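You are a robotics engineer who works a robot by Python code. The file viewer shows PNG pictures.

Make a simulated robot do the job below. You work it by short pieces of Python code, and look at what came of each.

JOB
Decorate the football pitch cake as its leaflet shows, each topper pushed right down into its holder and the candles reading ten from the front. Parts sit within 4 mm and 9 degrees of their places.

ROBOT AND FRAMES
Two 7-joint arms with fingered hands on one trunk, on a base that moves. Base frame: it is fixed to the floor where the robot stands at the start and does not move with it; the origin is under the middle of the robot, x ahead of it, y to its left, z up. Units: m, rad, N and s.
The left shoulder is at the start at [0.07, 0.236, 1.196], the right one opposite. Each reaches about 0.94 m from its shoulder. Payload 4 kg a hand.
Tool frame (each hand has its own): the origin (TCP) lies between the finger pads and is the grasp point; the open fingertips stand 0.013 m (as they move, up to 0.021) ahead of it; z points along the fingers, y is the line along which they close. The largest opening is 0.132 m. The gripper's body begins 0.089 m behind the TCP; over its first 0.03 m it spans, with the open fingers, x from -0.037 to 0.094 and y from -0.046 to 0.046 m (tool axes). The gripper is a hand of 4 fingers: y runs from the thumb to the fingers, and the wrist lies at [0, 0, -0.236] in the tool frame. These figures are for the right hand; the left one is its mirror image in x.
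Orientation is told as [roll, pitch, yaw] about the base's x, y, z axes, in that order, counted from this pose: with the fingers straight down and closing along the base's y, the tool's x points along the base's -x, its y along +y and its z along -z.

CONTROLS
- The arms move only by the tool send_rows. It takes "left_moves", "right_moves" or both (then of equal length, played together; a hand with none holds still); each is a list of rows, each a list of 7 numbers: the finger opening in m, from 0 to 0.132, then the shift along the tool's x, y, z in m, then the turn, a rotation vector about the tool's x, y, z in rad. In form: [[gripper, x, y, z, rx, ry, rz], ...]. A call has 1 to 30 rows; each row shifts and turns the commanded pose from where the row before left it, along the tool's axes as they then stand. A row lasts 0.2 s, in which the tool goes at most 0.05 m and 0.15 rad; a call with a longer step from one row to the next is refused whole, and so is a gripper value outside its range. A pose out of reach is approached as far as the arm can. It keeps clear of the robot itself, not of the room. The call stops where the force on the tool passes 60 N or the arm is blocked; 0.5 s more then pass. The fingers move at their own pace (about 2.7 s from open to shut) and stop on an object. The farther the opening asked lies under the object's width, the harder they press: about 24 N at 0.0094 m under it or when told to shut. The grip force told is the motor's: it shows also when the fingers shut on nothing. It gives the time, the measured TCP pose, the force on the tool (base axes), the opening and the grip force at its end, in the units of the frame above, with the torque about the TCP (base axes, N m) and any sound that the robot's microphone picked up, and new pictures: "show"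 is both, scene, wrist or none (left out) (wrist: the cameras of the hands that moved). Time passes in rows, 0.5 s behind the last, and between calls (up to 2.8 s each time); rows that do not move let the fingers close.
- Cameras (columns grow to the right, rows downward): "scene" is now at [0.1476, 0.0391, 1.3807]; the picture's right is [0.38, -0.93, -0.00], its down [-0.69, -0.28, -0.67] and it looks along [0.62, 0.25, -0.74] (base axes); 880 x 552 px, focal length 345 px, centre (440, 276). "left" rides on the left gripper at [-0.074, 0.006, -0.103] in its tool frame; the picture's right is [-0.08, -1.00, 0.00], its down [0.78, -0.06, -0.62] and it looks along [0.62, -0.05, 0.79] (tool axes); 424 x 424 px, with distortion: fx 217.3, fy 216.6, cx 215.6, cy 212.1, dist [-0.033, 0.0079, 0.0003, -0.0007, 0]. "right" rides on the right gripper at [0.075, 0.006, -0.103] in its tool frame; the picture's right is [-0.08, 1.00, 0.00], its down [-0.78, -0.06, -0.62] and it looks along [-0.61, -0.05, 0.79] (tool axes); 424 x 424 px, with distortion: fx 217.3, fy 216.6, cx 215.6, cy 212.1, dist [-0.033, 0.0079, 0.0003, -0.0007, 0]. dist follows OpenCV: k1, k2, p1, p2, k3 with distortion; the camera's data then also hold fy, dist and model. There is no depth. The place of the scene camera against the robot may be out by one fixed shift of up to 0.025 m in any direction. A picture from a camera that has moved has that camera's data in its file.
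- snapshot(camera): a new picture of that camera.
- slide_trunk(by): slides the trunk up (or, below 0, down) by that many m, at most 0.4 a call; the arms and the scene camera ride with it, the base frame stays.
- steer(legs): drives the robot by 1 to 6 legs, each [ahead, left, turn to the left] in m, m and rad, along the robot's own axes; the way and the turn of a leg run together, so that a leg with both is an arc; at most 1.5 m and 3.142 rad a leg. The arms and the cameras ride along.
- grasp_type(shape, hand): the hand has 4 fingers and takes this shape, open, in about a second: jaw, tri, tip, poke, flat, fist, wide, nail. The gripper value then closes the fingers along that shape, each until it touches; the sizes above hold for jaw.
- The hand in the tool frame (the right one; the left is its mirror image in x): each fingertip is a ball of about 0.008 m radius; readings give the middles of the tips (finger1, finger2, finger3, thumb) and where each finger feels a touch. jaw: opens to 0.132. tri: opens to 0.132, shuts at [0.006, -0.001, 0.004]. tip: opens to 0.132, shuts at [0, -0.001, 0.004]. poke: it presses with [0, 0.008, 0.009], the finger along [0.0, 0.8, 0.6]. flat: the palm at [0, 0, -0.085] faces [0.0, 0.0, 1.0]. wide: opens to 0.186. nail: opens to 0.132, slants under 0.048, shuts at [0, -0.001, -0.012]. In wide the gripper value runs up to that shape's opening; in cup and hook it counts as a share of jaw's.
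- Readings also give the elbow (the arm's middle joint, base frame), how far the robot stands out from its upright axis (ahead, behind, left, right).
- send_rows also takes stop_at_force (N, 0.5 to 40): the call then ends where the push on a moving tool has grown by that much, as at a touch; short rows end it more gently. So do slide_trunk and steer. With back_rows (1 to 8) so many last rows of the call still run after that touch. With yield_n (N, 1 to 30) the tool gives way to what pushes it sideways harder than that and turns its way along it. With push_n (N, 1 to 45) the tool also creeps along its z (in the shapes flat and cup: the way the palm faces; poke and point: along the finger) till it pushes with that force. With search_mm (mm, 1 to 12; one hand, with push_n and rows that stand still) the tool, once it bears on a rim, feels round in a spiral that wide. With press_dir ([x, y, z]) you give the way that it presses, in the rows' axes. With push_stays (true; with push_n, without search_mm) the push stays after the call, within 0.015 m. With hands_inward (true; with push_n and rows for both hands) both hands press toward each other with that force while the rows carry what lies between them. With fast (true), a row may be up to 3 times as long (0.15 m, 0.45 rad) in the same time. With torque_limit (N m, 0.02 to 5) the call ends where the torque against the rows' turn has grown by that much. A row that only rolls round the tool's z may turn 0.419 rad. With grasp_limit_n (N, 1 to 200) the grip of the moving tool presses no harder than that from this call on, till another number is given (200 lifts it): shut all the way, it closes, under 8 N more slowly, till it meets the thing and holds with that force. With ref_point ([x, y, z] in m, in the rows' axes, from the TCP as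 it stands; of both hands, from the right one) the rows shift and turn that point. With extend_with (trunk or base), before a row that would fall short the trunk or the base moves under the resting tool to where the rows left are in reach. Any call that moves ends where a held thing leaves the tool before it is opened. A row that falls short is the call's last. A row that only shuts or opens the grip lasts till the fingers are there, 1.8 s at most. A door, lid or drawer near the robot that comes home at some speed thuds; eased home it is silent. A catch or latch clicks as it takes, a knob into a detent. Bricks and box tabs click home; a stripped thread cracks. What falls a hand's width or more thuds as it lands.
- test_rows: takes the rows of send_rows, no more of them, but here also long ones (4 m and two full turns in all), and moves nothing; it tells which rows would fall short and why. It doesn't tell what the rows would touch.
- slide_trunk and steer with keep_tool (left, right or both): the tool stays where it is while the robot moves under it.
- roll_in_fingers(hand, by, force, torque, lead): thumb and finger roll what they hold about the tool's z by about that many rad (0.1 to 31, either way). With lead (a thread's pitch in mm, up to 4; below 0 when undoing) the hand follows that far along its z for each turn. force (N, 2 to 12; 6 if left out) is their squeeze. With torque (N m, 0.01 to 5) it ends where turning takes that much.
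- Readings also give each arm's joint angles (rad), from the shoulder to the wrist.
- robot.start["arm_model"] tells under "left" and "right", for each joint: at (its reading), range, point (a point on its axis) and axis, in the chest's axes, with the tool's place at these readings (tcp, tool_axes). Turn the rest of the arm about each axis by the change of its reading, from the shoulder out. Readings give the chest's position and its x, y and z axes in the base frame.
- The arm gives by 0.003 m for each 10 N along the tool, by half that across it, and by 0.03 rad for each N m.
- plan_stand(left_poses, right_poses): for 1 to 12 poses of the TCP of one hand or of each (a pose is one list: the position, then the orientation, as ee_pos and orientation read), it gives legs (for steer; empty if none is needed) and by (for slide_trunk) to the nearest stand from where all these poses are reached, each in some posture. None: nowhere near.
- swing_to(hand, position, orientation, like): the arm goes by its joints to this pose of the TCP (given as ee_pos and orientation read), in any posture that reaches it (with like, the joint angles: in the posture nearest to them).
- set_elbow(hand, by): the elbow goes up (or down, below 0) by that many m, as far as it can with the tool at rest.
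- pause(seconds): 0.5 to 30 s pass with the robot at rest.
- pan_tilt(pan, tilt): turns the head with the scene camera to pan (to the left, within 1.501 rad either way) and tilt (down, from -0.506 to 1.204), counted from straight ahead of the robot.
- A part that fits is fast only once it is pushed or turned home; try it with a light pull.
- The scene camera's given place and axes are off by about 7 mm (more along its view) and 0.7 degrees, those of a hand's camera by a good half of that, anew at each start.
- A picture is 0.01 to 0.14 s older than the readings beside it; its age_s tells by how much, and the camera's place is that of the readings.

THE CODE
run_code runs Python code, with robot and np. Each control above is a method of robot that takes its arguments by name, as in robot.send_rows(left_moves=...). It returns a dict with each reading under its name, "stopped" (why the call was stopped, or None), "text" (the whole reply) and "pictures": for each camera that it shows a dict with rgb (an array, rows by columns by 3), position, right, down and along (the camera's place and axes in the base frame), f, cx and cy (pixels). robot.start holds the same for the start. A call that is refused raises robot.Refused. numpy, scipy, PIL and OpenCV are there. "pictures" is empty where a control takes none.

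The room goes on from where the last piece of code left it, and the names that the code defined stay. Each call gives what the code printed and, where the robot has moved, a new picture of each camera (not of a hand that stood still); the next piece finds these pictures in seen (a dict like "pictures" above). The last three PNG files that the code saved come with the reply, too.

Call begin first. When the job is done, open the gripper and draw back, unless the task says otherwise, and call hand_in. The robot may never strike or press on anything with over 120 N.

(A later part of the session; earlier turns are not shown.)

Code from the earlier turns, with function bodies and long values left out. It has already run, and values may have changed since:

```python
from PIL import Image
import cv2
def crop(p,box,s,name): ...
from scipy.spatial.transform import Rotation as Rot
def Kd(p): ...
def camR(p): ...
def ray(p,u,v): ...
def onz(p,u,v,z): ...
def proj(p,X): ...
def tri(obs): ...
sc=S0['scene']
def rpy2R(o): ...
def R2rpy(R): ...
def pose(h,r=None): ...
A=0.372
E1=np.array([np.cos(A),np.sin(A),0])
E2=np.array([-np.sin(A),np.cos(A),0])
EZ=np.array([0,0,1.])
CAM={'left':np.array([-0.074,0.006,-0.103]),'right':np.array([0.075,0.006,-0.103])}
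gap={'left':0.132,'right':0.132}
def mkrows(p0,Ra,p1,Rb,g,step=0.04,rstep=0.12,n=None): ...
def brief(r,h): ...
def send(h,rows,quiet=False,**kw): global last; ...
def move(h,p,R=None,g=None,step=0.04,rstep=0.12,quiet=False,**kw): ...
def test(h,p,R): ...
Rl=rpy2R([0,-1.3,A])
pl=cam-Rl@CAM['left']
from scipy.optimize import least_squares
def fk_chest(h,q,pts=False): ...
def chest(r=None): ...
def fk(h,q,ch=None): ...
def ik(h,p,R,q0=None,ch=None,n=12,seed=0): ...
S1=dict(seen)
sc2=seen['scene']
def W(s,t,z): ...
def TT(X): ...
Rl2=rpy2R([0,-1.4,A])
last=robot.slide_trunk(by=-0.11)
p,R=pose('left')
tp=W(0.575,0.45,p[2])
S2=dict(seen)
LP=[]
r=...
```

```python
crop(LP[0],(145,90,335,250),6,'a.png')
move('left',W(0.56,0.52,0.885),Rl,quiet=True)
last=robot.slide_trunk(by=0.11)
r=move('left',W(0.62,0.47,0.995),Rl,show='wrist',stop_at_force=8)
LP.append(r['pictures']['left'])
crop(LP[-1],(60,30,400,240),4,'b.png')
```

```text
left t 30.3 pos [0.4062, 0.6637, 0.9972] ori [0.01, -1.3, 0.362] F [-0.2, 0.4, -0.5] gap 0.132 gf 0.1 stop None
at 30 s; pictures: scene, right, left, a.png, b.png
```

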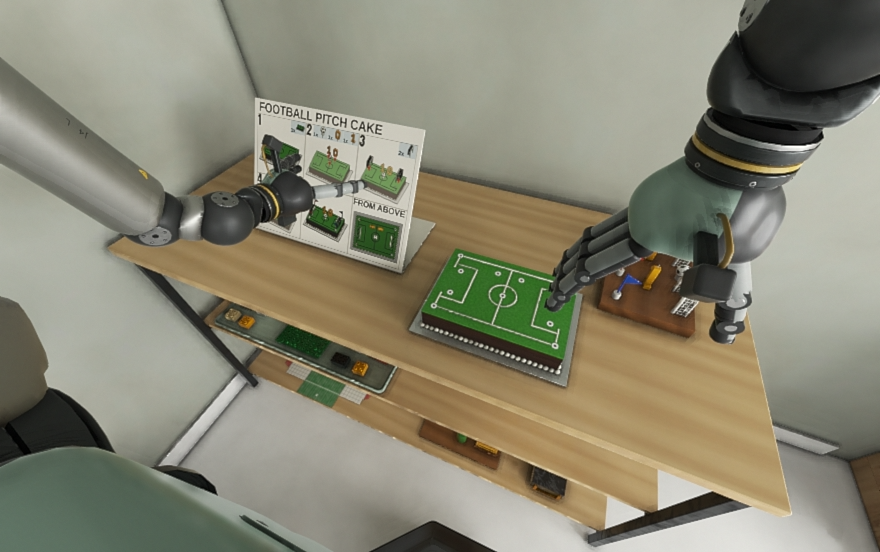

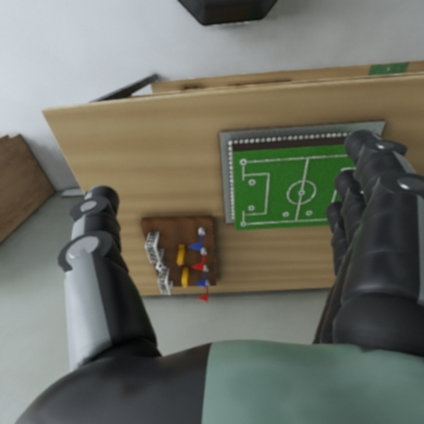

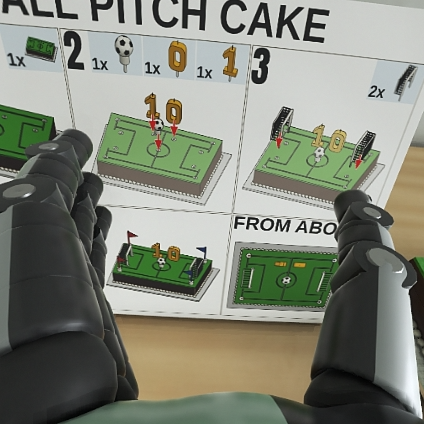

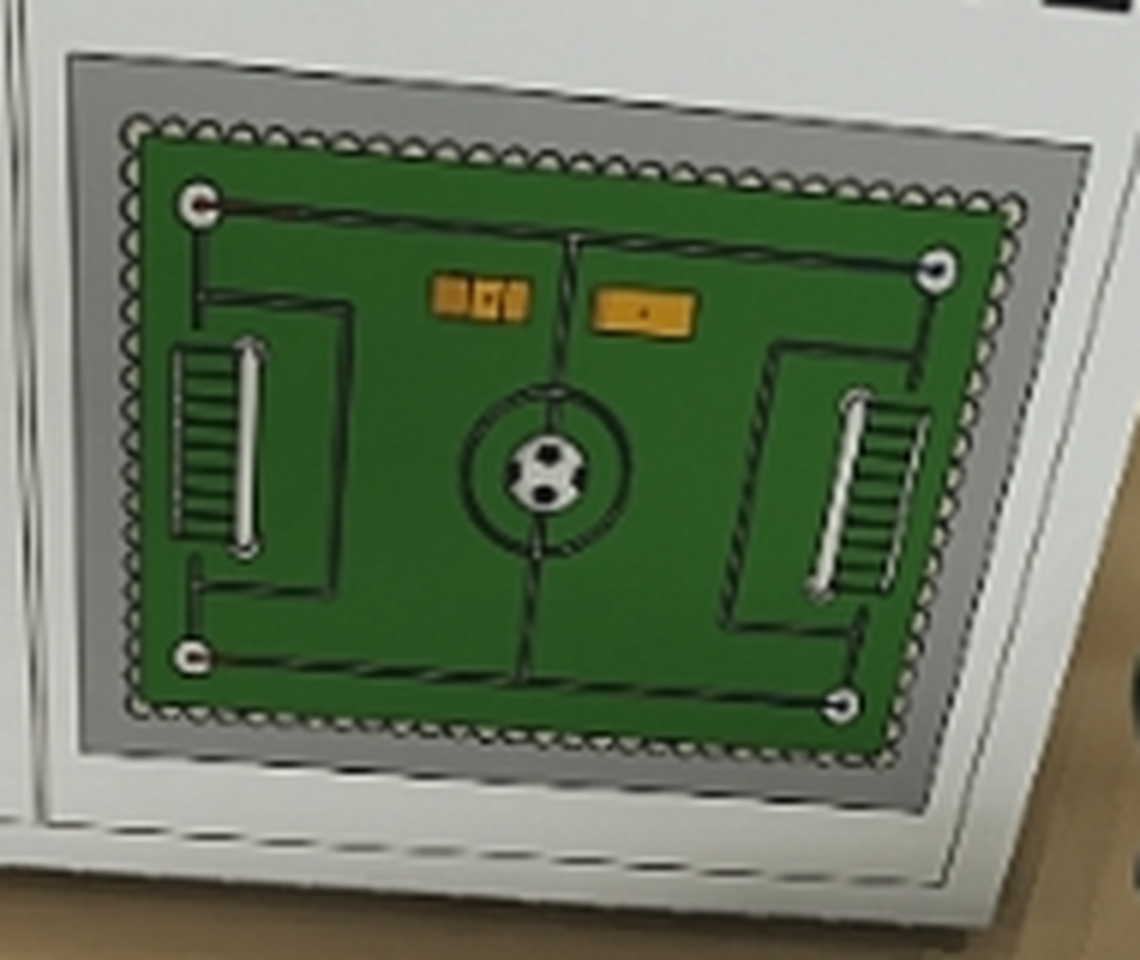

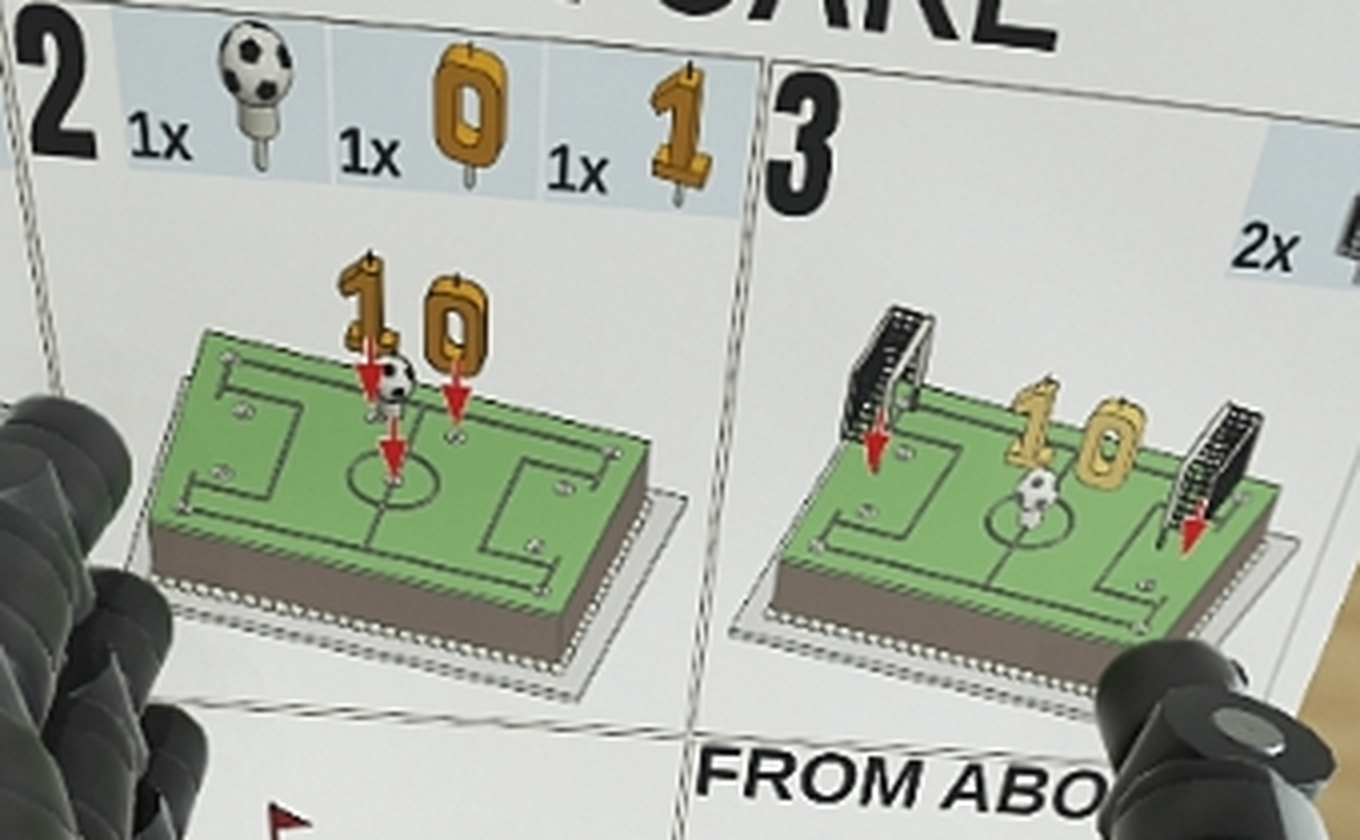

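```python
move('left',W(0.50,0.50,1.0),Rl)
last=robot.pan_tilt(pan=0.0,tilt=0.85)
for ds in (0.0,0.08):
  for zc in (1.195,1.3):
    ch=(W(0.003+ds,0.06,zc),Rot.from_euler('z',A).as_matrix())
    for nm,pp in (('standfar',W(0.83,-0.13,0.86)),('cakeFL',W(0.65,0.19,0.88)),('cakeNR',W(0.505,-0.03,0.88))):
        o=ik('right',pp,rpy2R([0,0,A]),q0=last['right_joint angles'],ch=ch,n=4)
        print(ds,zc,nm,[(round(x[0],2),x[1].round(2)) for x in o[:1]])
```

```text
left t 31.8 pos [0.286, 0.6479, 0.9997] ori [-0.032, -1.294, 0.407] F [-0.1, 0.8, -0.3] gap 0.132 gf 0.0 stop None
0.0 1.195 standfar []
0.0 1.195 cakeFL []
0.0 1.195 cakeNR [(0.36, array([ 1.95,  0.34, -2.1 ,  1.8 , -1.1 ,  0.26,  1.43]))]
0.0 1.3 standfar []
0.0 1.3 cakeFL []
0.0 1.3 cakeNR [(0.36, array([ 1.67,  0.33, -2.07,  1.68, -1.1 ,  0.05,  1.33]))]
0.08 1.195 standfar [(0.35, array([ 1.2 , -0.01,  0.05,  0.44, -0.65, -1.66, -0.94]))]
0.08 1.195 cakeFL [(0.03, array([ 1.83, -0.37, -2.17,  0.91, -1.14,  0.61,  1.34]))]
0.08 1.195 cakeNR [(0.37, array([ 1.98,  0.39, -2.07,  2.1 , -1.1 ,  0.17,  1.65]))]
0.08 1.3 standfar []
0.08 1.3 cakeFL []
0.08 1.3 cakeNR [(0.37, array([ 1.68,  0.38, -2.08,  1.97, -1.1 , -0.07,  1.54]))]
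at 33 s; pictures: scene, left
```

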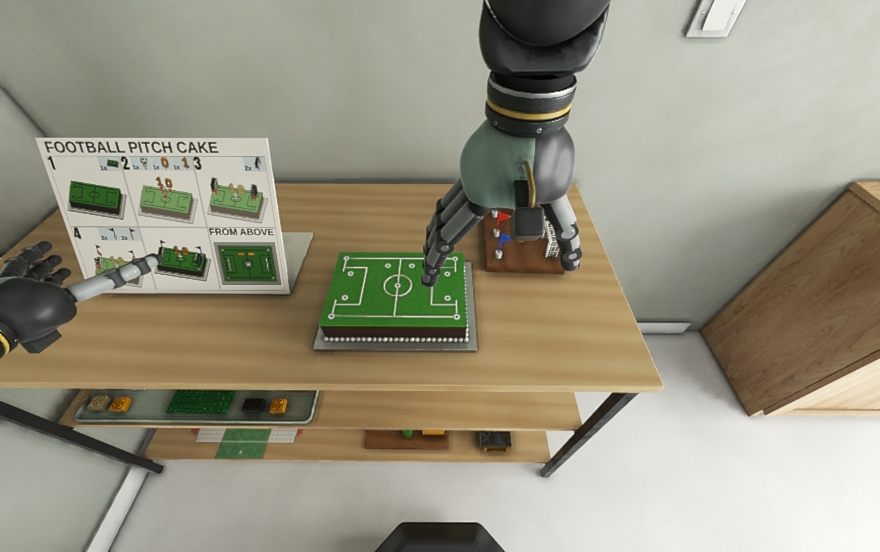

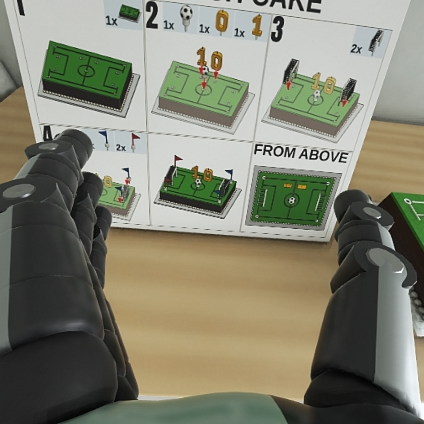

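```python
sc3=seen['scene']
for z in (0.1,0.15,0.2,0.25,0.3): print(z,'base front',TT(onz(sc3,440,522,z)))
print('leg foot',TT(onz(sc3,546,477,0)),TT(onz(sc3,161,472,0)))
print('lowest shelf corner',TT(tri([(sc3,551,461),(sc,549,467),(S2['scene'],618,525)])[0]))
print('mid shelf corner',TT(tri([(sc3,583,430),(S2['scene'],683,503)])[0]))
print('table corner',TT(tri([(sc3,663,386),(S2['scene'],864,497),(sc2,791,513)])[0]))
print('base',TT(tri([(S1['left'],248,103),(sc3,478,522)])[0]),tri([(S1['left'],248,103),(sc3,400,522)]))
crop(sc3,(300,380,680,552),3,'a.png')
```

```text
0.1 base front [0.2818 0.0004 0.1   ]
0.15 base front [0.2768 0.0005 0.15  ]
0.2 base front [0.2718 0.0006 0.2   ]
0.25 base front [0.2668 0.0006 0.25  ]
0.3 base front [0.2618 0.0007 0.3   ]
leg foot [ 0.4219 -0.3723  0.    ] [0.435  0.9888 0.    ]
lowest shelf corner [ 0.4694 -0.3927  0.0324]
mid shelf corner [ 0.4352 -0.3533  0.479 ]
table corner [ 0.4011 -0.3794  0.8103]
base [ 0.2704 -0.0224 -0.0085] (array([0.2197, 0.2051, 0.1629]), [0.006, 0.006])
at 33 s; pictures: a.png
```

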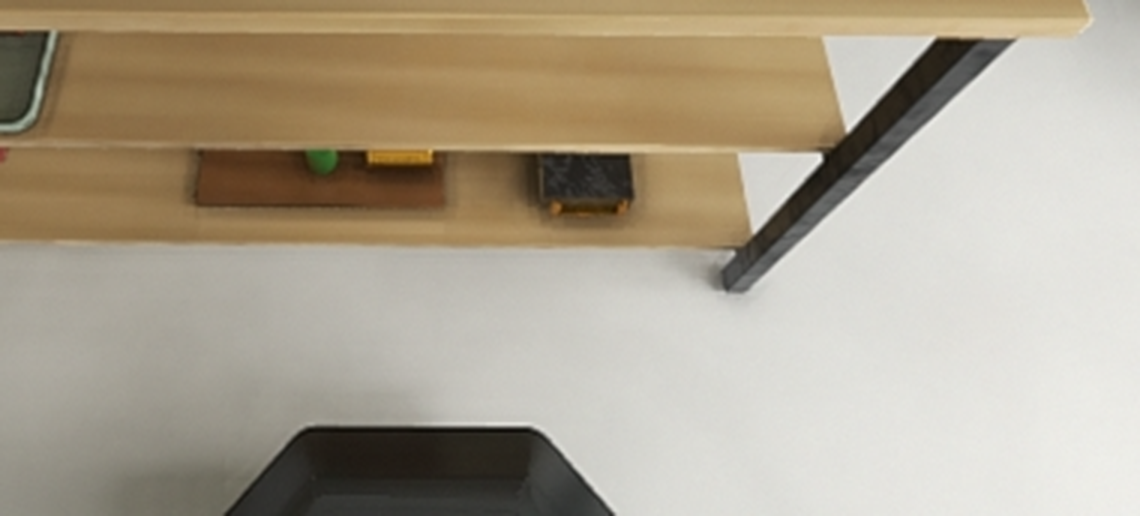

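```python
ch=(W(0.123,0.10,1.195),Rot.from_euler('z',A).as_matrix())
for nm,pp in (('standfar',W(0.83,-0.13,0.86)),('standnear',W(0.69,-0.23,0.86)),('cakeFL',W(0.65,0.19,0.88)),('cakeNR',W(0.505,-0.03,0.88))):
    o=ik('right',pp,rpy2R([0,0,A]),q0=last['right_joint angles'],ch=ch,n=6)
    print(nm,[(round(x[0],2),x[1].round(2)) for x in o[:3]])
for yaw in (0,1.57,2.3,3.14):
    o=ik('left',W(0.47,0.30,0.90),rpy2R([0,0,A+yaw]),q0=robot.start['left_joint angles'],ch=ch,n=8)
    print(yaw,[(round(x[0],2),x[1].round(2),TT(x[2]).round(2)) for x in o[:3]])
```

```text
standfar [(0.21, array([ 1.71,  0.13, -2.36,  0.66, -1.16,  0.69,  0.61])), (0.09, array([ 0.9 , -0.01, -0.01,  1.01,  0.01, -1.91, -1.57]))]
standnear [(0.26, array([ 1.88,  0.77, -2.16,  1.55, -1.21,  0.23,  0.76])), (0.06, array([-1.07,  2.5 ,  0.62,  1.6 , -0.93,  0.38,  0.89]))]
cakeFL [(0.24, array([ 1.88, -0.16, -2.06,  1.3 , -1.12,  0.43,  1.48]))]
cakeNR [(0.23, array([ 2.  ,  0.52, -2.08,  2.28, -1.12,  0.1 ,  1.68]))]
0 [(0.05, array([ 2.1 ,  0.78, -2.12,  2.47, -1.19,  0.11, -1.54]), array([0.43, 0.56, 1.32])), (0.04, array([-0.87,  2.46,  0.8 ,  2.47, -0.99,  0.12, -1.53]), array([0.42, 0.54, 1.36]))]
1.57 [(0.05, array([ 2.1 ,  0.78, -2.12,  2.47, -1.19,  0.11,  0.03]), array([0.43, 0.56, 1.32])), (0.04, array([-0.87,  2.46,  0.8 ,  2.47, -0.99,  0.12,  0.04]), array([0.42, 0.54, 1.36]))]
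2.3 [(0.05, array([ 2.1 ,  0.79, -2.12,  2.47, -1.19,  0.11,  0.76]), array([0.43, 0.56, 1.32])), (0.04, array([-0.87,  2.46,  0.8 ,  2.47, -0.99,  0.12,  0.77]), array([0.42, 0.54, 1.36]))]
3.14 [(0.04, array([-0.87,  2.46,  0.8 ,  2.47, -0.99,  0.12,  1.61]), array([0.42, 0.54, 1.36]))]
at 33 s; pictures: none, as the robot has not moved
```

```python
Rd=rpy2R([0,0,A])
test('left',W(0.41,0.27,1.12),Rd)
r=move('left',W(0.41,0.27,1.12),Rd)
print(r['left_joint angles'],TT(r['left_elbow']))
for o in ik('left',W(0.40,0.27,1.10),rpy2R([0,0,A+1.57]),q0=[2.1,0.78,-2.12,2.47,-1.19,0.11,0.03],n=6): print(o)
```

```text
every row is in reach
left fingertips at the last pose, as now bent (base frame): [[0.275, 0.476, 1.113], [0.254, 0.467, 1.113], [0.233, 0.459, 1.113], [0.308, 0.328, 1.113]]
left t 35.8 pos [0.2818, 0.3965, 1.1168] ori [0.006, -0.004, 0.374] F [0.1, -0.3, 0.0] gap 0.132 gf 0.2 stop None
[-0.133, 2.548, 0.489, 2.192, -0.997, 0.841, -1.927] [0.1362 0.4156 1.4889]
(0.1543850753295377, array([-0.2523,  2.4112,  0.6319,  2.2105, -1.1658,  0.7562, -0.3841]), array([-0.013 ,  0.48  ,  1.4522]))
(0.0810443181736793, array([ 2.7244,  0.844 , -2.2689,  2.1931, -1.385 ,  0.7033, -0.4195]), array([0.0027, 0.5137, 1.4154]))
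at 36 s; pictures: scene, left
```

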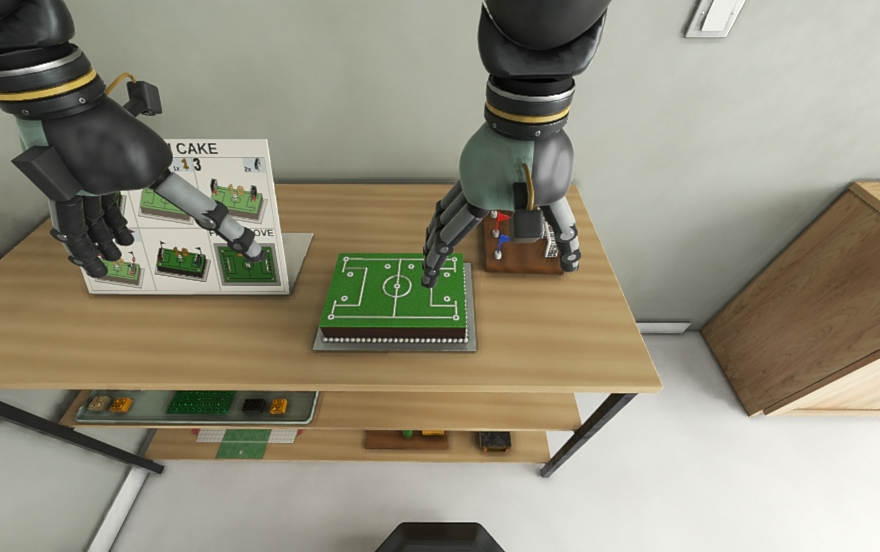

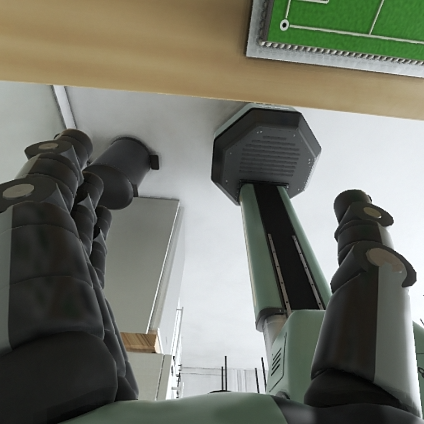

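```python
r=move('left',W(0.40,0.27,1.12),rpy2R([0,0,A+np.pi/2]))
last=robot.steer(legs=[[0.0,0.10,0],[0.115,0,0]]);print(last['text'])
print(TT(last['left_ee_pos']),TT(last['right_ee_pos']),TT(last['chest position']))
```

```text
left t 39.0 pos [0.2743, 0.4006, 1.1214] ori [-0.001, 0.0, 1.944] F [-0.7, 0.0, -0.3] gap 0.132 gf 0.0 stop None
clock: 41.7
left_ee_pos: [0.3431, 0.5341, 1.1202]
left_orientation: [0.0, 0.002, 1.941]
left_ft_force: [0.6, -0.7, -0.5]
left_wrist_torque: [0.0, -0.01, 0.0]
left_finger_gap: 0.132
left_grip_force: 0.1
left_shape: jaw
left_fingertips: [[-0.0231, 0.0736, 0.0048], [0.0003, 0.0744, 0.0047], [0.0234, 0.073, 0.0047], [0.0009, -0.0759, 0.0042]]
left_joint angles: [-0.223, 2.41, 0.665, 2.185, -1.225, 0.806, -0.421]
left_elbow: [0.0515, 0.613, 1.4559]
right_ee_pos: [0.47, 0.2228, 1.1038]
right_orientation: [-0.002, 0.003, 0.372]
right_ft_force: [-0.1, 0.3, -0.5]
right_wrist_torque: [0.0, 0.0, -0.02]
right_finger_gap: 0.1319
right_grip_force: 0.0
right_shape: jaw
right_fingertips: [[0.0234, 0.0745, 0.005], [0.0008, 0.0734, 0.0054], [-0.0228, 0.0737, 0.0047], [-0.0001, -0.0747, 0.0041]]
right_joint angles: [2.276, 0.417, -1.66, 2.028, -1.459, 0.665, 1.62]
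right_elbow: [0.4996, -0.0727, 1.4077]
trunk travel left (down, up): [-0.675, 0.265]
robot x, y, heading: [0.0712, 0.1334, 0.369]
stands out: [0.488, 0.288, 0.536, 0.409]
chest position: [0.0725, 0.1362, 1.1956]
chest axes: [[0.9316, 0.3636, -0.0029], [-0.3636, 0.9316, -0.0006], [0.0025, 0.0016, 1.0]]
head pan, tilt: [0.002, 0.848]
[0.5138 0.3729 1.1202] [0.5188 0.0367 1.1038] [0.117  0.1005 1.1956]
at 42 s; pictures: scene, right, left
```

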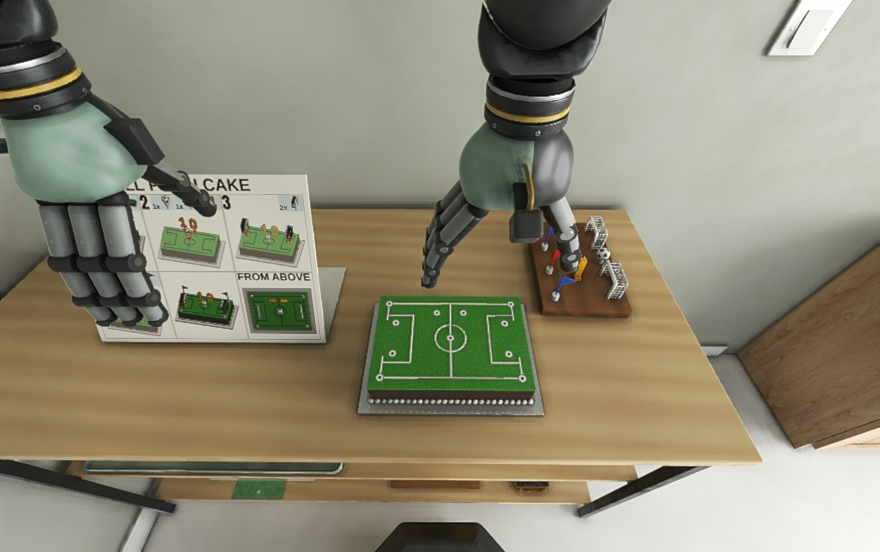

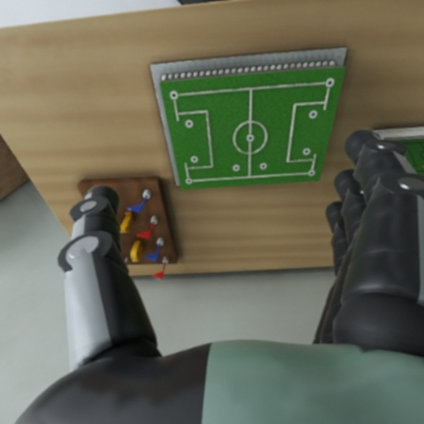

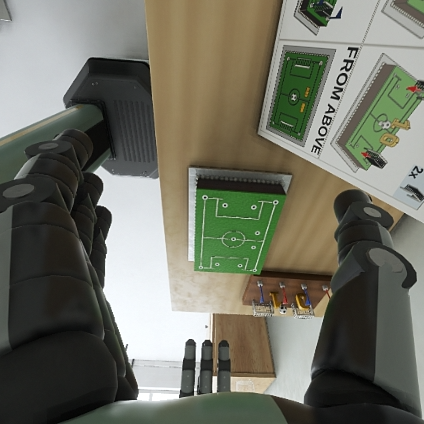

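```python
last=robot.grasp_type(shape='tip',hand='right');print(last['right_fingertips'],last['right_finger_gap'])
def grip(h,g,n=1,**kw): return send(h,[[g,0,0,0,0,0,0]]*n,**kw)
r=grip('right',0.03,1,show='both');print(r['right_fingertips'])
crop(r['pictures']['scene'],(380,60,640,320),4,'a.png')
```

```text
[[0.023, 0.1002, -0.0106], [0.0008, 0.0734, 0.0054], [-0.023, 0.0999, -0.0114], [-0.0001, -0.0757, 0.0036]] 0.132
right t 46.2 pos [0.4697, 0.2197, 1.1049] ori [-0.002, 0.001, 0.372] F [0.9, 0.4, 0.5] gap 0.0301 gf 0.1 stop None
[[0.023, 0.1002, -0.0106], [-0.0001, 0.0229, 0.0053], [-0.023, 0.0999, -0.0114], [0.0003, -0.0241, 0.0027]]
at 46 s; pictures: scene, right, a.png
```

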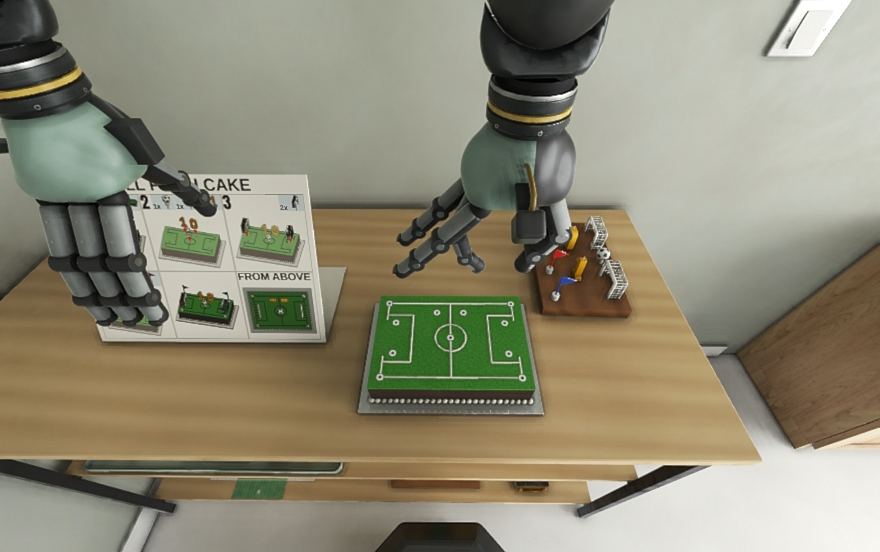

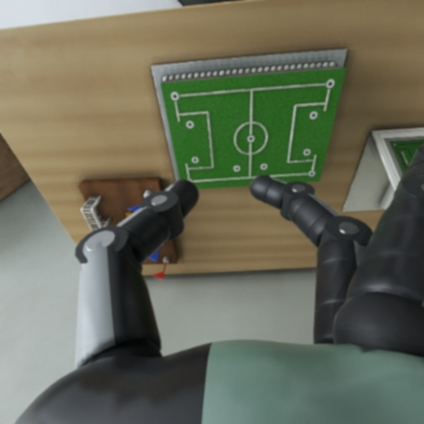

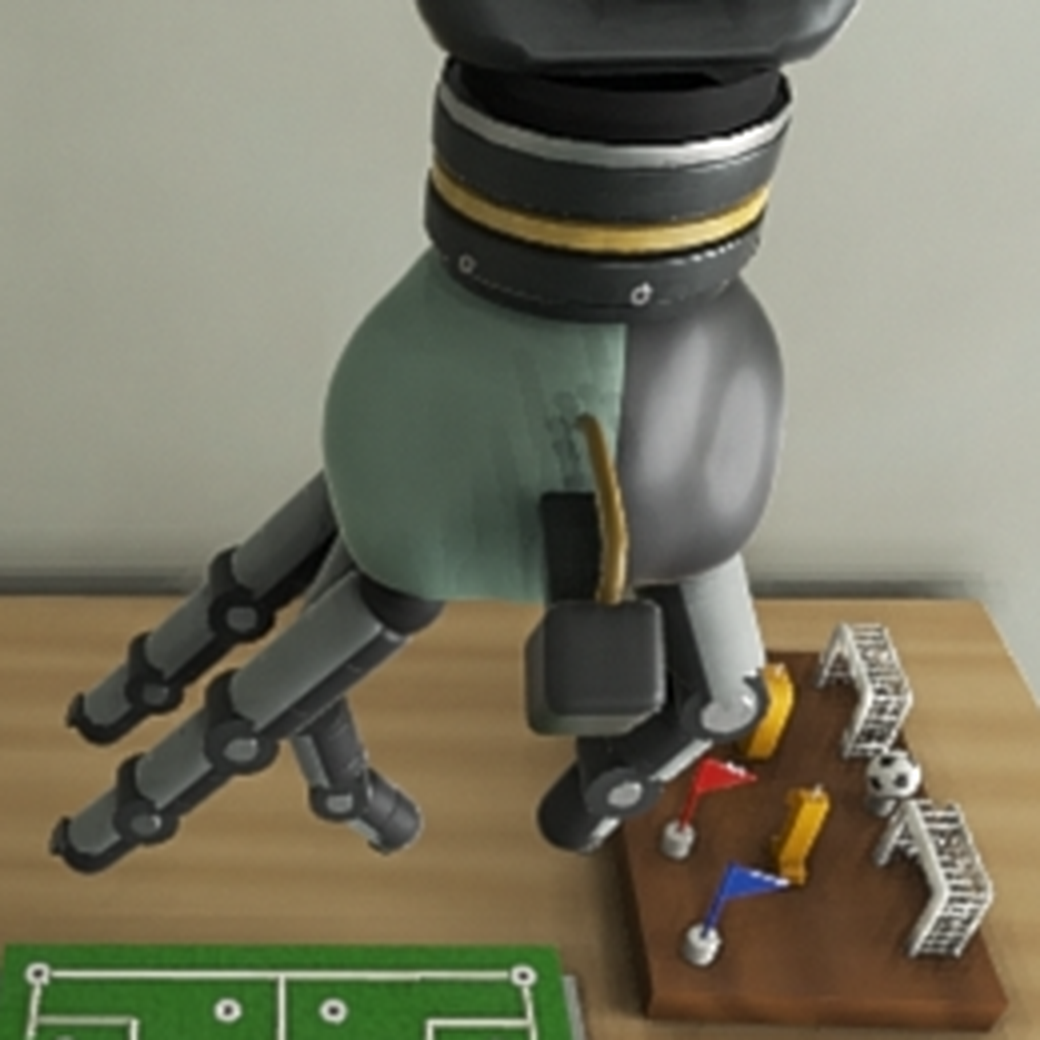

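```python
last=robot.grasp_type(shape='jaw',hand='right');gap['right']=0.132
def Ry_(yaw): return rpy2R([0,0,A+yaw])
CC=W(0.578,0.081,0.863)
CAL=[]
def rec(r,h): 
    p=dict(r['pictures'][h]);p['tcp'],p['R']=pose(h,r);p['q']=np.array(r[h+'_joint angles']);p['hand']=h;p['chest']=chest(r);return p
for yaw,d,dz in ((0,0.06,0.08),(0,0.02,0.12),(np.pi/2,0.06,0.08),(np.pi/2,0.0,0.10),(np.pi,0.02,0.10),(np.pi,0.05,0.07)):
    R=Ry_(yaw);p=CC+R[:,0]*d+EZ*dz
    r=move('right',p,R,show='none')
    r=grip('right',0.132,2,show='wrist',quiet=True);brief(r,'right')
    print('  err',(pose('right')[0]-p)*1000,r['right_joint angles'],TT(r['chest position']))
    CAL.append(rec(r,'right'))
def sheet(ps,name,s=1,n=3):
    ims=[p['rgb'] if isinstance(p,dict) else p for p in ps]
    while len(ims)%n: ims.append(np.zeros_like(ims[0]))
    im=Image.fromarray(np.vstack([np.hstack(ims[i:i+n]) for i in range(0,len(ims),n)]))
    im.resize((int(im.width*s),int(im.height*s)),Image.LANCZOS).save(name)
sheet(CAL,'a.png')
```

```text
right t 48.7 pos [0.4531, 0.266, 0.9428] ori [-0.002, 0.003, 0.372] F [-0.1, -0.2, -0.4] gap 0.131 gf 0.0 stop None
right t 49.2 pos [0.453, 0.2661, 0.9433] ori [-0.002, 0.003, 0.372] F [-0.3, 0.0, -0.2] gap 0.131 gf 0.0 stop None
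  err [-0.1281  2.3579  0.3   ] [2.089, 0.232, -1.927, 2.077, -1.127, 0.333, 1.831] [0.1171 0.101  1.1959]
right t 50.1 pos [0.4917, 0.2773, 0.9828] ori [0.0, 0.003, 0.372] F [0.3, -0.4, -0.1] gap 0.131 gf 0.1 stop None
right t 50.5 pos [0.4918, 0.2773, 0.9824] ori [-0.002, 0.001, 0.372] F [-0.3, -0.2, 0.7] gap 0.131 gf 0.0 stop None
  err [ 1.4078 -0.9813 -0.6   ] [2.147, 0.244, -1.923, 1.946, -1.176, 0.447, 1.691] [0.117  0.101  1.1959]
right t 53.7 pos [0.529, 0.2294, 0.9425] ori [0.001, 0.0, 1.946] F [-0.6, 0.1, 0.2] gap 0.131 gf 0.1 stop None
right t 54.2 pos [0.5287, 0.2297, 0.9427] ori [-0.001, 0.0, 1.944] F [-0.4, 0.5, 0.3] gap 0.131 gf 0.0 stop None
  err [-2.133   0.0453 -0.3   ] [2.225, 0.307, -2.189, 2.007, -0.962, 0.405, 0.059] [0.118  0.1008 1.1952]
right t 55.2 pos [0.5105, 0.2869, 0.9624] ori [0.001, 0.0, 1.944] F [0.3, 0.0, 0.4] gap 0.131 gf 0.0 stop None
right t 55.8 pos [0.511, 0.2872, 0.9615] ori [-0.001, 0.0, 1.944] F [-0.1, -0.9, -0.7] gap 0.131 gf 0.2 stop None
  err [ 1.9757  1.6491 -1.5   ] [2.227, 0.168, -2.112, 1.897, -0.974, 0.483, 0.131] [0.118  0.1011 1.1953]
right t 59.0 pos [0.5278, 0.2925, 0.9639] ori [-0.003, 0.001, -2.772] F [-0.9, 0.2, -0.5] gap 0.131 gf 0.0 stop None
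right t 59.4 pos [0.5273, 0.2926, 0.964] ori [-0.002, 0.0, -2.777] F [0.6, -0.3, -0.4] gap 0.131 gf 0.1 stop None
  err [-0.3563 -0.2204  1.    ] [2.32, 0.098, -2.264, 1.862, -0.792, 0.555, -1.414] [0.1183 0.1029 1.1952]
right t 60.3 pos [0.5557, 0.3041, 0.9323] ori [0.0, -0.003, -2.765] F [-0.1, 0.1, -0.1] gap 0.131 gf 0.2 stop None
right t 60.7 pos [0.556, 0.3042, 0.9323] ori [-0.002, -0.002, -2.767] F [0.3, -0.5, 0.1] gap 0.131 gf 0.0 stop None
  err [ 0.3956  0.4752 -0.7   ] [2.206, 0.075, -2.281, 1.74, -0.827, 0.522, -1.51] [0.1189 0.1029 1.195 ]
at 61 s; pictures: scene, right, a.png
```

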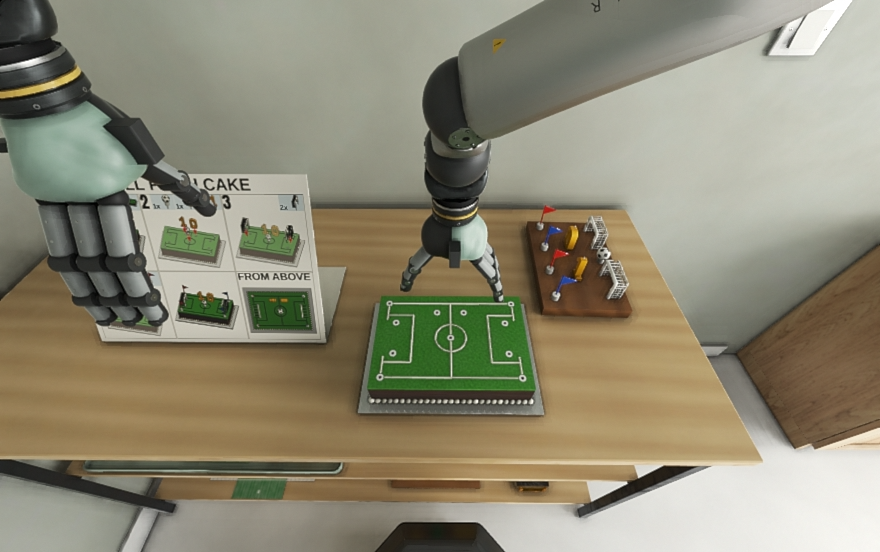

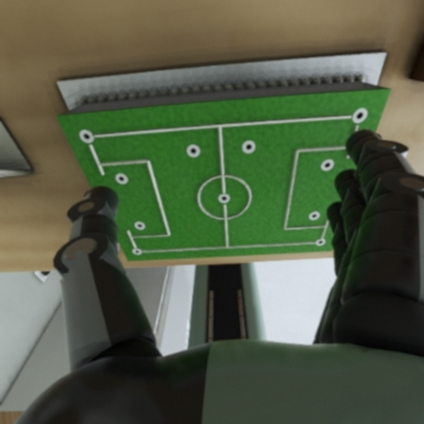

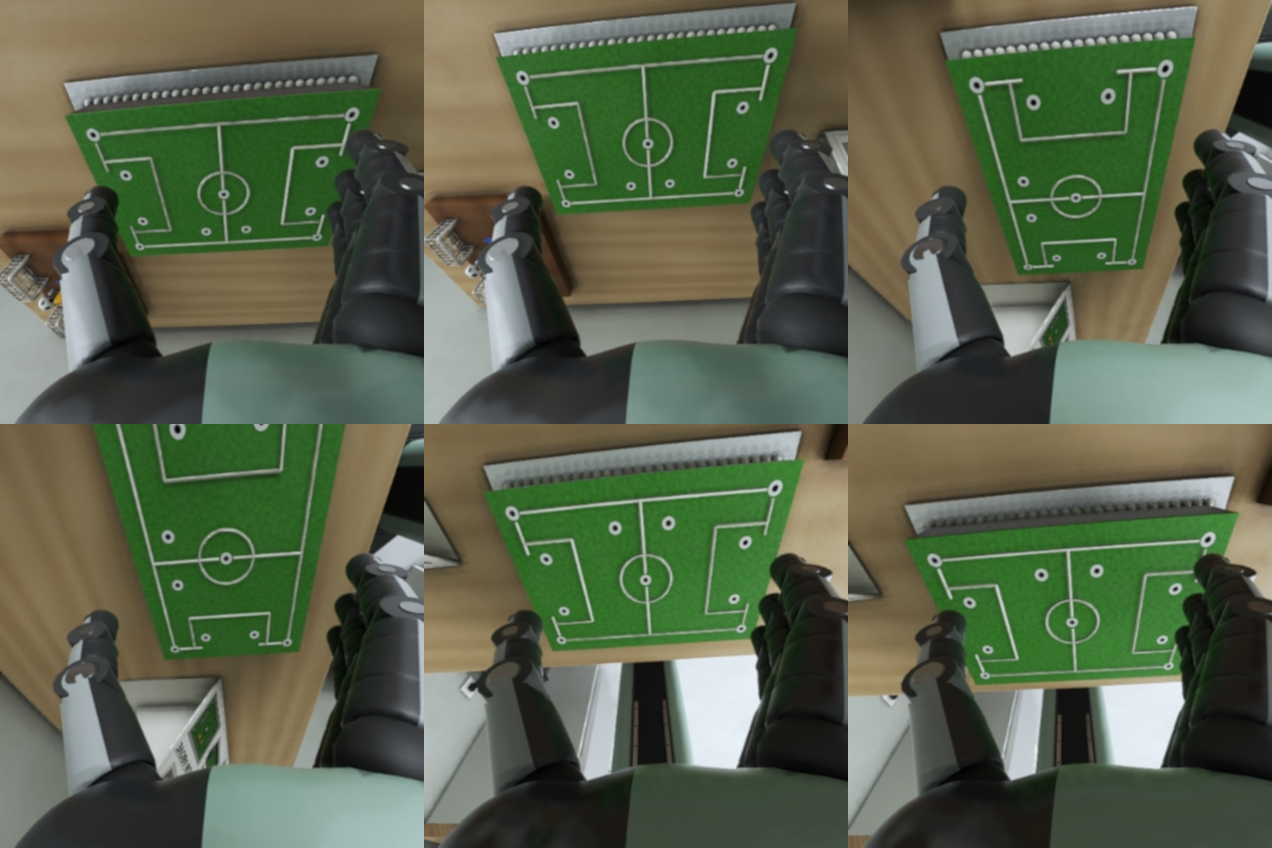

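```python
H0={'NL':(-0.072,0.112),'NR':(-0.072,-0.112),'FL':(0.072,0.112),'FR':(0.072,-0.112),'C':(0,0),'c1':(0.052,0.024),'c0':(0.052,-0.024),
    'gLN':(-0.031,0.098),'gLF':(0.031,0.098),'gRN':(-0.031,-0.098),'gRF':(0.031,-0.098)}
HP={k:CC+W(a,b,0) for k,(a,b) in H0.items()}
def rectify(p,c,half,res,ax1=None,ax2=None):
    ax1=-E2 if ax1 is None else ax1; ax2=-E1 if ax2 is None else ax2
    h1,h2=(half,half) if np.isscalar(half) else half
    a=np.arange(-int(h1/res),int(h1/res)+1)*res;b=np.arange(-int(h2/res),int(h2/res)+1)*res
    X=c+a[None,:,None]*ax1+b[:,None,None]*ax2
    K,d=Kd(p);Xc=(X-p['position'])@camR(p)
    x=Xc[...,0]/Xc[...,2];y=Xc[...,1]/Xc[...,2];r2=x*x+y*y;f=1+d[0]*r2+d[1]*r2*r2
    u=K[0,0]*(x*f+2*d[2]*x*y+d[3]*(r2+2*x*x))+K[0,2];v=K[1,1]*(y*f+d[2]*(r2+2*y*y)+2*d[3]*x*y)+K[1,2]
    return cv2.remap(p['rgb'],u.astype(np.float32),v.astype(np.float32),cv2.INTER_CUBIC),X
ims=[rectify(p,CC,(0.14,0.10),0.0007)[0] for p in CAL]
sheet(ims,'a.png')
```

```text
at 61 s; pictures: a.png
```

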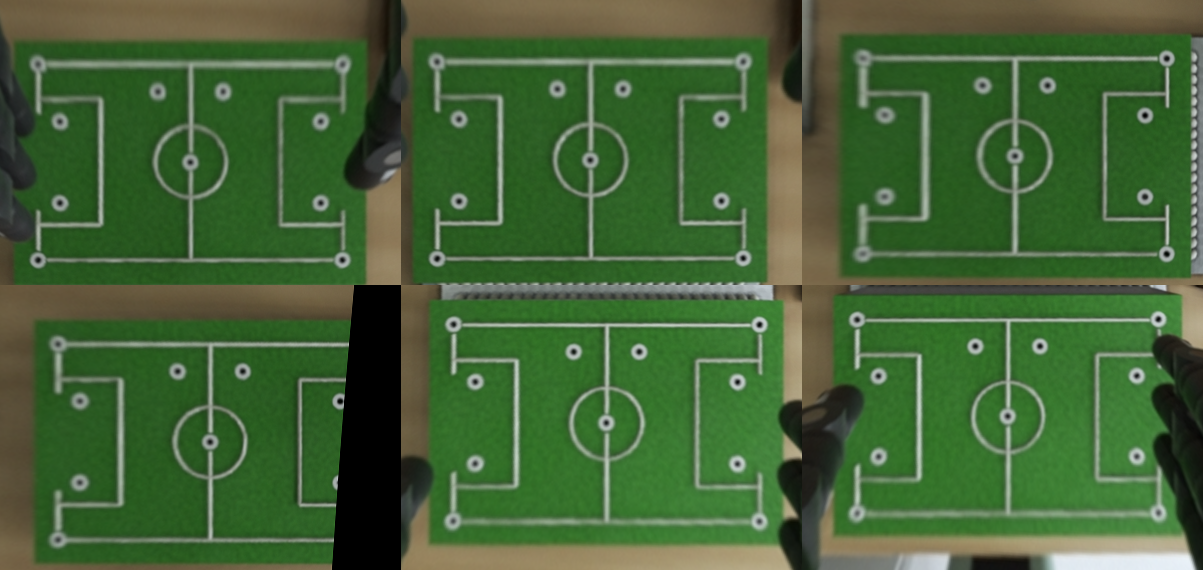

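```python
def ringT(res,ro=0.0055,ri=0.0022):
    n=int(0.0072/res);a=np.arange(-n,n+1)*res;r=np.hypot(*np.meshgrid(a,a))
    T=((r<ro)&(r>ri)).astype(np.float32); return cv2.GaussianBlur(T,(0,0),0.0007/res)
def findring(p,c,search=0.004,res=0.0002,sc=1.0):
    im,X=rectify(p,c,0.0072+search,res)
    g=im[...,2].astype(np.float32);T=ringT(res/sc);n=T.shape[0]//2
    m=cv2.matchTemplate(g,T,cv2.TM_CCOEFF_NORMED);j,i=np.unravel_index(m.argmax(),m.shape)
    Xp=X[j+n,i+n]; uv=proj(p,Xp)[0]
    ok=0<j<m.shape[0]-1 and 0<i<m.shape[1]-1 and 8<uv[0]<p['rgb'].shape[1]-8 and 8<uv[1]<p['rgb'].shape[0]-8
    return uv,float(m.max())*ok,Xp
cen=[(190,162),(590-401,160),(1015-802,156),(210,441-285),(606-401,423-285),(1007-802,416-285)]
OBS=[]
for i,p in enumerate(CAL):
    c=CC-E2*(cen[i][0]-200)*0.0007-E1*(cen[i][1]-142)*0.0007
    s=''
    for k,(a,b) in H0.items():
        uv,q,Xp=findring(p,c+0.952*W(a,b,0),sc=0.95)
        s+=' %s %.2f'%(k,q)
        if q>0.6: OBS.append((i,k,uv))
    print(s)
def corr(p,m):
    # m: mount correction in camera axes (3 shift, 3 rot)
    q=dict(p);Rc=camR(p);q['position']=p['position']+Rc@m[:3];Rn=Rc@Rot.from_rotvec(m[3:6]).as_matrix()
    q['right'],q['down'],q['along']=Rn.T;return q
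keys=list(H0)
def bundle(CAL,OBS,sp=0.0007,sr=0.0015):
    n=len(CAL)
    def un(x): return x[:6],{k:np.r_[x[7+2*j:9+2*j],x[6]] for j,k in enumerate(keys)},x[29:].reshape(n,6)
    def res(x):
        m,P,d=un(x);ps=[corr(p,m+d[i]) for i,p in enumerate(CAL)]
        r=[(proj(ps[i],P[k])[0]-uv)/0.3 for i,k,uv in OBS]
        return np.r_[np.concatenate(r),m[:3]/0.004,m[3:]/0.008,(d[:,:3]/sp).ravel(),(d[:,3:]/sr).ravel()]
    x0=np.r_[np.zeros(6),0.855,np.concatenate([HP[k][:2] for k in keys]),np.zeros(6*n)]
    s=least_squares(res,x0,x_scale=0.001,loss='soft_l1');cov=np.linalg.inv(s.jac.T@s.jac)
    print('rms px',np.sqrt(np.mean(s.fun[:2*len(OBS)]**2))*0.3,'sd',np.sqrt(np.diag(cov))[:9]*1000)
    return un(s.x)
mR,HB,dd=bundle(CAL,OBS)
print(mR*1000);print(dd*1000)
for k in keys: print(k,TT(HB[k]),TT(HB[k]-HB['C'])*1000)
```

```text
NL 0.96 NR 0.96 FL 0.85 FR 0.87 C 0.93 c1 0.94 c0 0.94 gLN 0.96 gLF 0.95 gRN 0.97 gRF 0.95
 NL 0.94 NR 0.96 FL 0.90 FR 0.89 C 0.93 c1 0.95 c0 0.95 gLN 0.96 gLF 0.95 gRN 0.97 gRF 0.95
 NL 0.86 NR 0.95 FL 0.82 FR 0.96 C 0.93 c1 0.94 c0 0.97 gLN 0.90 gLF 0.90 gRN 0.98 gRF 0.98
 NL 0.87 NR 0.00 FL 0.86 FR 0.00 C 0.95 c1 0.96 c0 0.97 gLN 0.95 gLF 0.94 gRN 0.00 gRF 0.00
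 NL 0.90 NR 0.92 FL 0.96 FR 0.95 C 0.95 c1 0.97 c0 0.97 gLN 0.95 gLF 0.96 gRN 0.96 gRF 0.97
 NL 0.88 NR 0.90 FL 0.96 FR 0.96 C 0.93 c1 0.98 c0 0.98 gLN 0.95 gLF 0.97 gRN 0.96 gRF 0.98
rms px 0.0667234812612392 sd [0.9074 3.8093 4.5628 1.494  4.5931 5.6639 6.5527 1.6606 1.4076]
[-5.1554  4.102   2.6658 -1.0793  0.4058 -1.2953]
[[ 0.2255 -0.5402  0.0217  0.7463  0.3254  0.2888]
 [-0.3194  0.1005 -0.0568  0.0234 -0.8906  0.5474]
 [ 0.0205 -0.1468  0.0633 -0.2229  0.3668 -0.7421]
 [-0.3691  0.8422  0.0259 -0.6504 -0.1507 -0.2821]
 [ 0.1874 -0.867   0.0747  0.5671  0.607  -0.591 ]
 [ 0.1054  0.9611 -0.0607 -0.4631 -0.3137  0.7205]]
NL [0.5018 0.1942 0.8547] [-71.8044 111.4748   0.    ]
NR [ 0.5023 -0.0286  0.8547] [ -71.3999 -111.4063    0.    ]
FL [0.6452 0.1943 0.8547] [ 71.5458 111.5012   0.    ]
FR [ 0.6455 -0.0286  0.8547] [  71.8338 -111.3503    0.    ]
C [0.5737 0.0828 0.8547] [0. 0. 0.]
c1 [0.6254 0.1067 0.8547] [51.7558 23.9609  0.    ]
c0 [0.6255 0.0589 0.8547] [ 51.8573 -23.847    0.    ]
gLN [0.5437 0.1783 0.8547] [-29.9189  95.5311   0.    ]
gLF [0.6034 0.1784 0.8547] [29.7594 95.6003  0.    ]
gRN [ 0.544  -0.0127  0.8547] [-29.6508 -95.4466   0.    ]
gRF [ 0.6037 -0.0126  0.8547] [ 30.0463 -95.3816   0.    ]
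at 61 s; pictures: none, as the robot has not moved
```

```python
CC=HB['C'].copy()
def Rt(yaw,rx=0,ry=0): return Ry_(yaw)@Rot.from_rotvec([rx,ry,0]).as_matrix()
def viewpose(R,target,dist,h='right'):
    al=R@np.array([-0.61 if h=='right' else 0.62,-0.05,0.79]); return target-al*dist-R@CAM[h]
def shot(h):
    r=grip(h,gap[h],2,show='wrist',quiet=True);return rec(r,h)
plan=[(Rt(np.pi,0,0.45),0.24),(Rt(np.pi/2,0.45,0.2),0.25),(Rt(np.pi/2,-0.4,0.3),0.25),(Rt(0,0,0.5),0.22),(Rt(0,0,0.3),0.36),(Rt(0,0.4,-0.15),0.27)]
for R,d in plan:
    p=viewpose(R,CC,d)
    p0,Ra=pose('right');tr=robot.test_rows(right_moves=mkrows(p0,Ra,p,R,0.132,0.05,0.15))['text']
    print(TT(p),tr[:150])
    if not tr.startswith('every'): continue
    move('right',p,R,show='none');CAL.append(shot('right'))
sheet(CAL[6:],'a.png')
```

```text
[0.6003 0.0768 0.9637] every row is in reach
right fingertips at the last pose, as now bent (base frame): [[0.579, 0.228, 0.97], [0.559, 0.22, 0.96], [0.54, 0.213, 0.95], [0
right t 62.1 pos [0.5293, 0.2887, 0.9642] ori [0.002, 0.454, -2.768] F [0.5, -0.4, 0.4] gap 0.131 gf 0.1 stop None
[0.5236 0.0247 0.95  ] every row is in reach
right fingertips at the last pose, as now bent (base frame): [[0.429, 0.164, 0.918], [0.422, 0.185, 0.913], [0.415, 0.207, 0.909
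right t 65.6 pos [0.4795, 0.2122, 0.9509] ori [-0.457, 0.192, 1.893] F [-0.4, -0.6, -0.2] gap 0.131 gf 0.0 stop None
[0.6085 0.0363 0.9624] every row is in reach
right fingertips at the last pose, as now bent (base frame): [[0.497, 0.212, 0.992], [0.488, 0.232, 0.985], [0.478, 0.252, 0.979
right t 68.6 pos [0.5539, 0.2579, 0.9604] ori [0.413, 0.29, 2.011] F [0.2, 0.6, 0.4] gap 0.131 gf 0.0 stop None
[0.5556 0.0878 0.9452] every row is in reach
right fingertips at the last pose, as now bent (base frame): [[0.437, 0.344, 0.951], [0.456, 0.351, 0.94], [0.475, 0.358, 0.929]
right t 72.9 pos [0.4835, 0.283, 0.9448] ori [0.001, 0.5, 0.369] F [0.3, 0.1, 0.1] gap 0.131 gf 0.0 stop None
[0.4891 0.0948 1.0707] every row is in reach
right fingertips at the last pose, as now bent (base frame): [[0.374, 0.326, 1.072], [0.395, 0.334, 1.065], [0.415, 0.342, 1.058
right t 75.4 pos [0.4218, 0.2659, 1.071] ori [0.0, 0.297, 0.373] F [-0.3, -0.5, 0.0] gap 0.131 gf 0.0 stop None
[0.4691 0.1298 0.9391] every row is in reach
right fingertips at the last pose, as now bent (base frame): [[0.348, 0.345, 0.903], [0.369, 0.354, 0.906], [0.389, 0.363, 0.91]
right t 78.7 pos [0.3903, 0.2916, 0.9395] ori [-0.404, -0.148, 0.4] F [0.1, 0.5, 0.6] gap 0.131 gf 0.1 stop None
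at 79 s; pictures: scene, right, a.png
```

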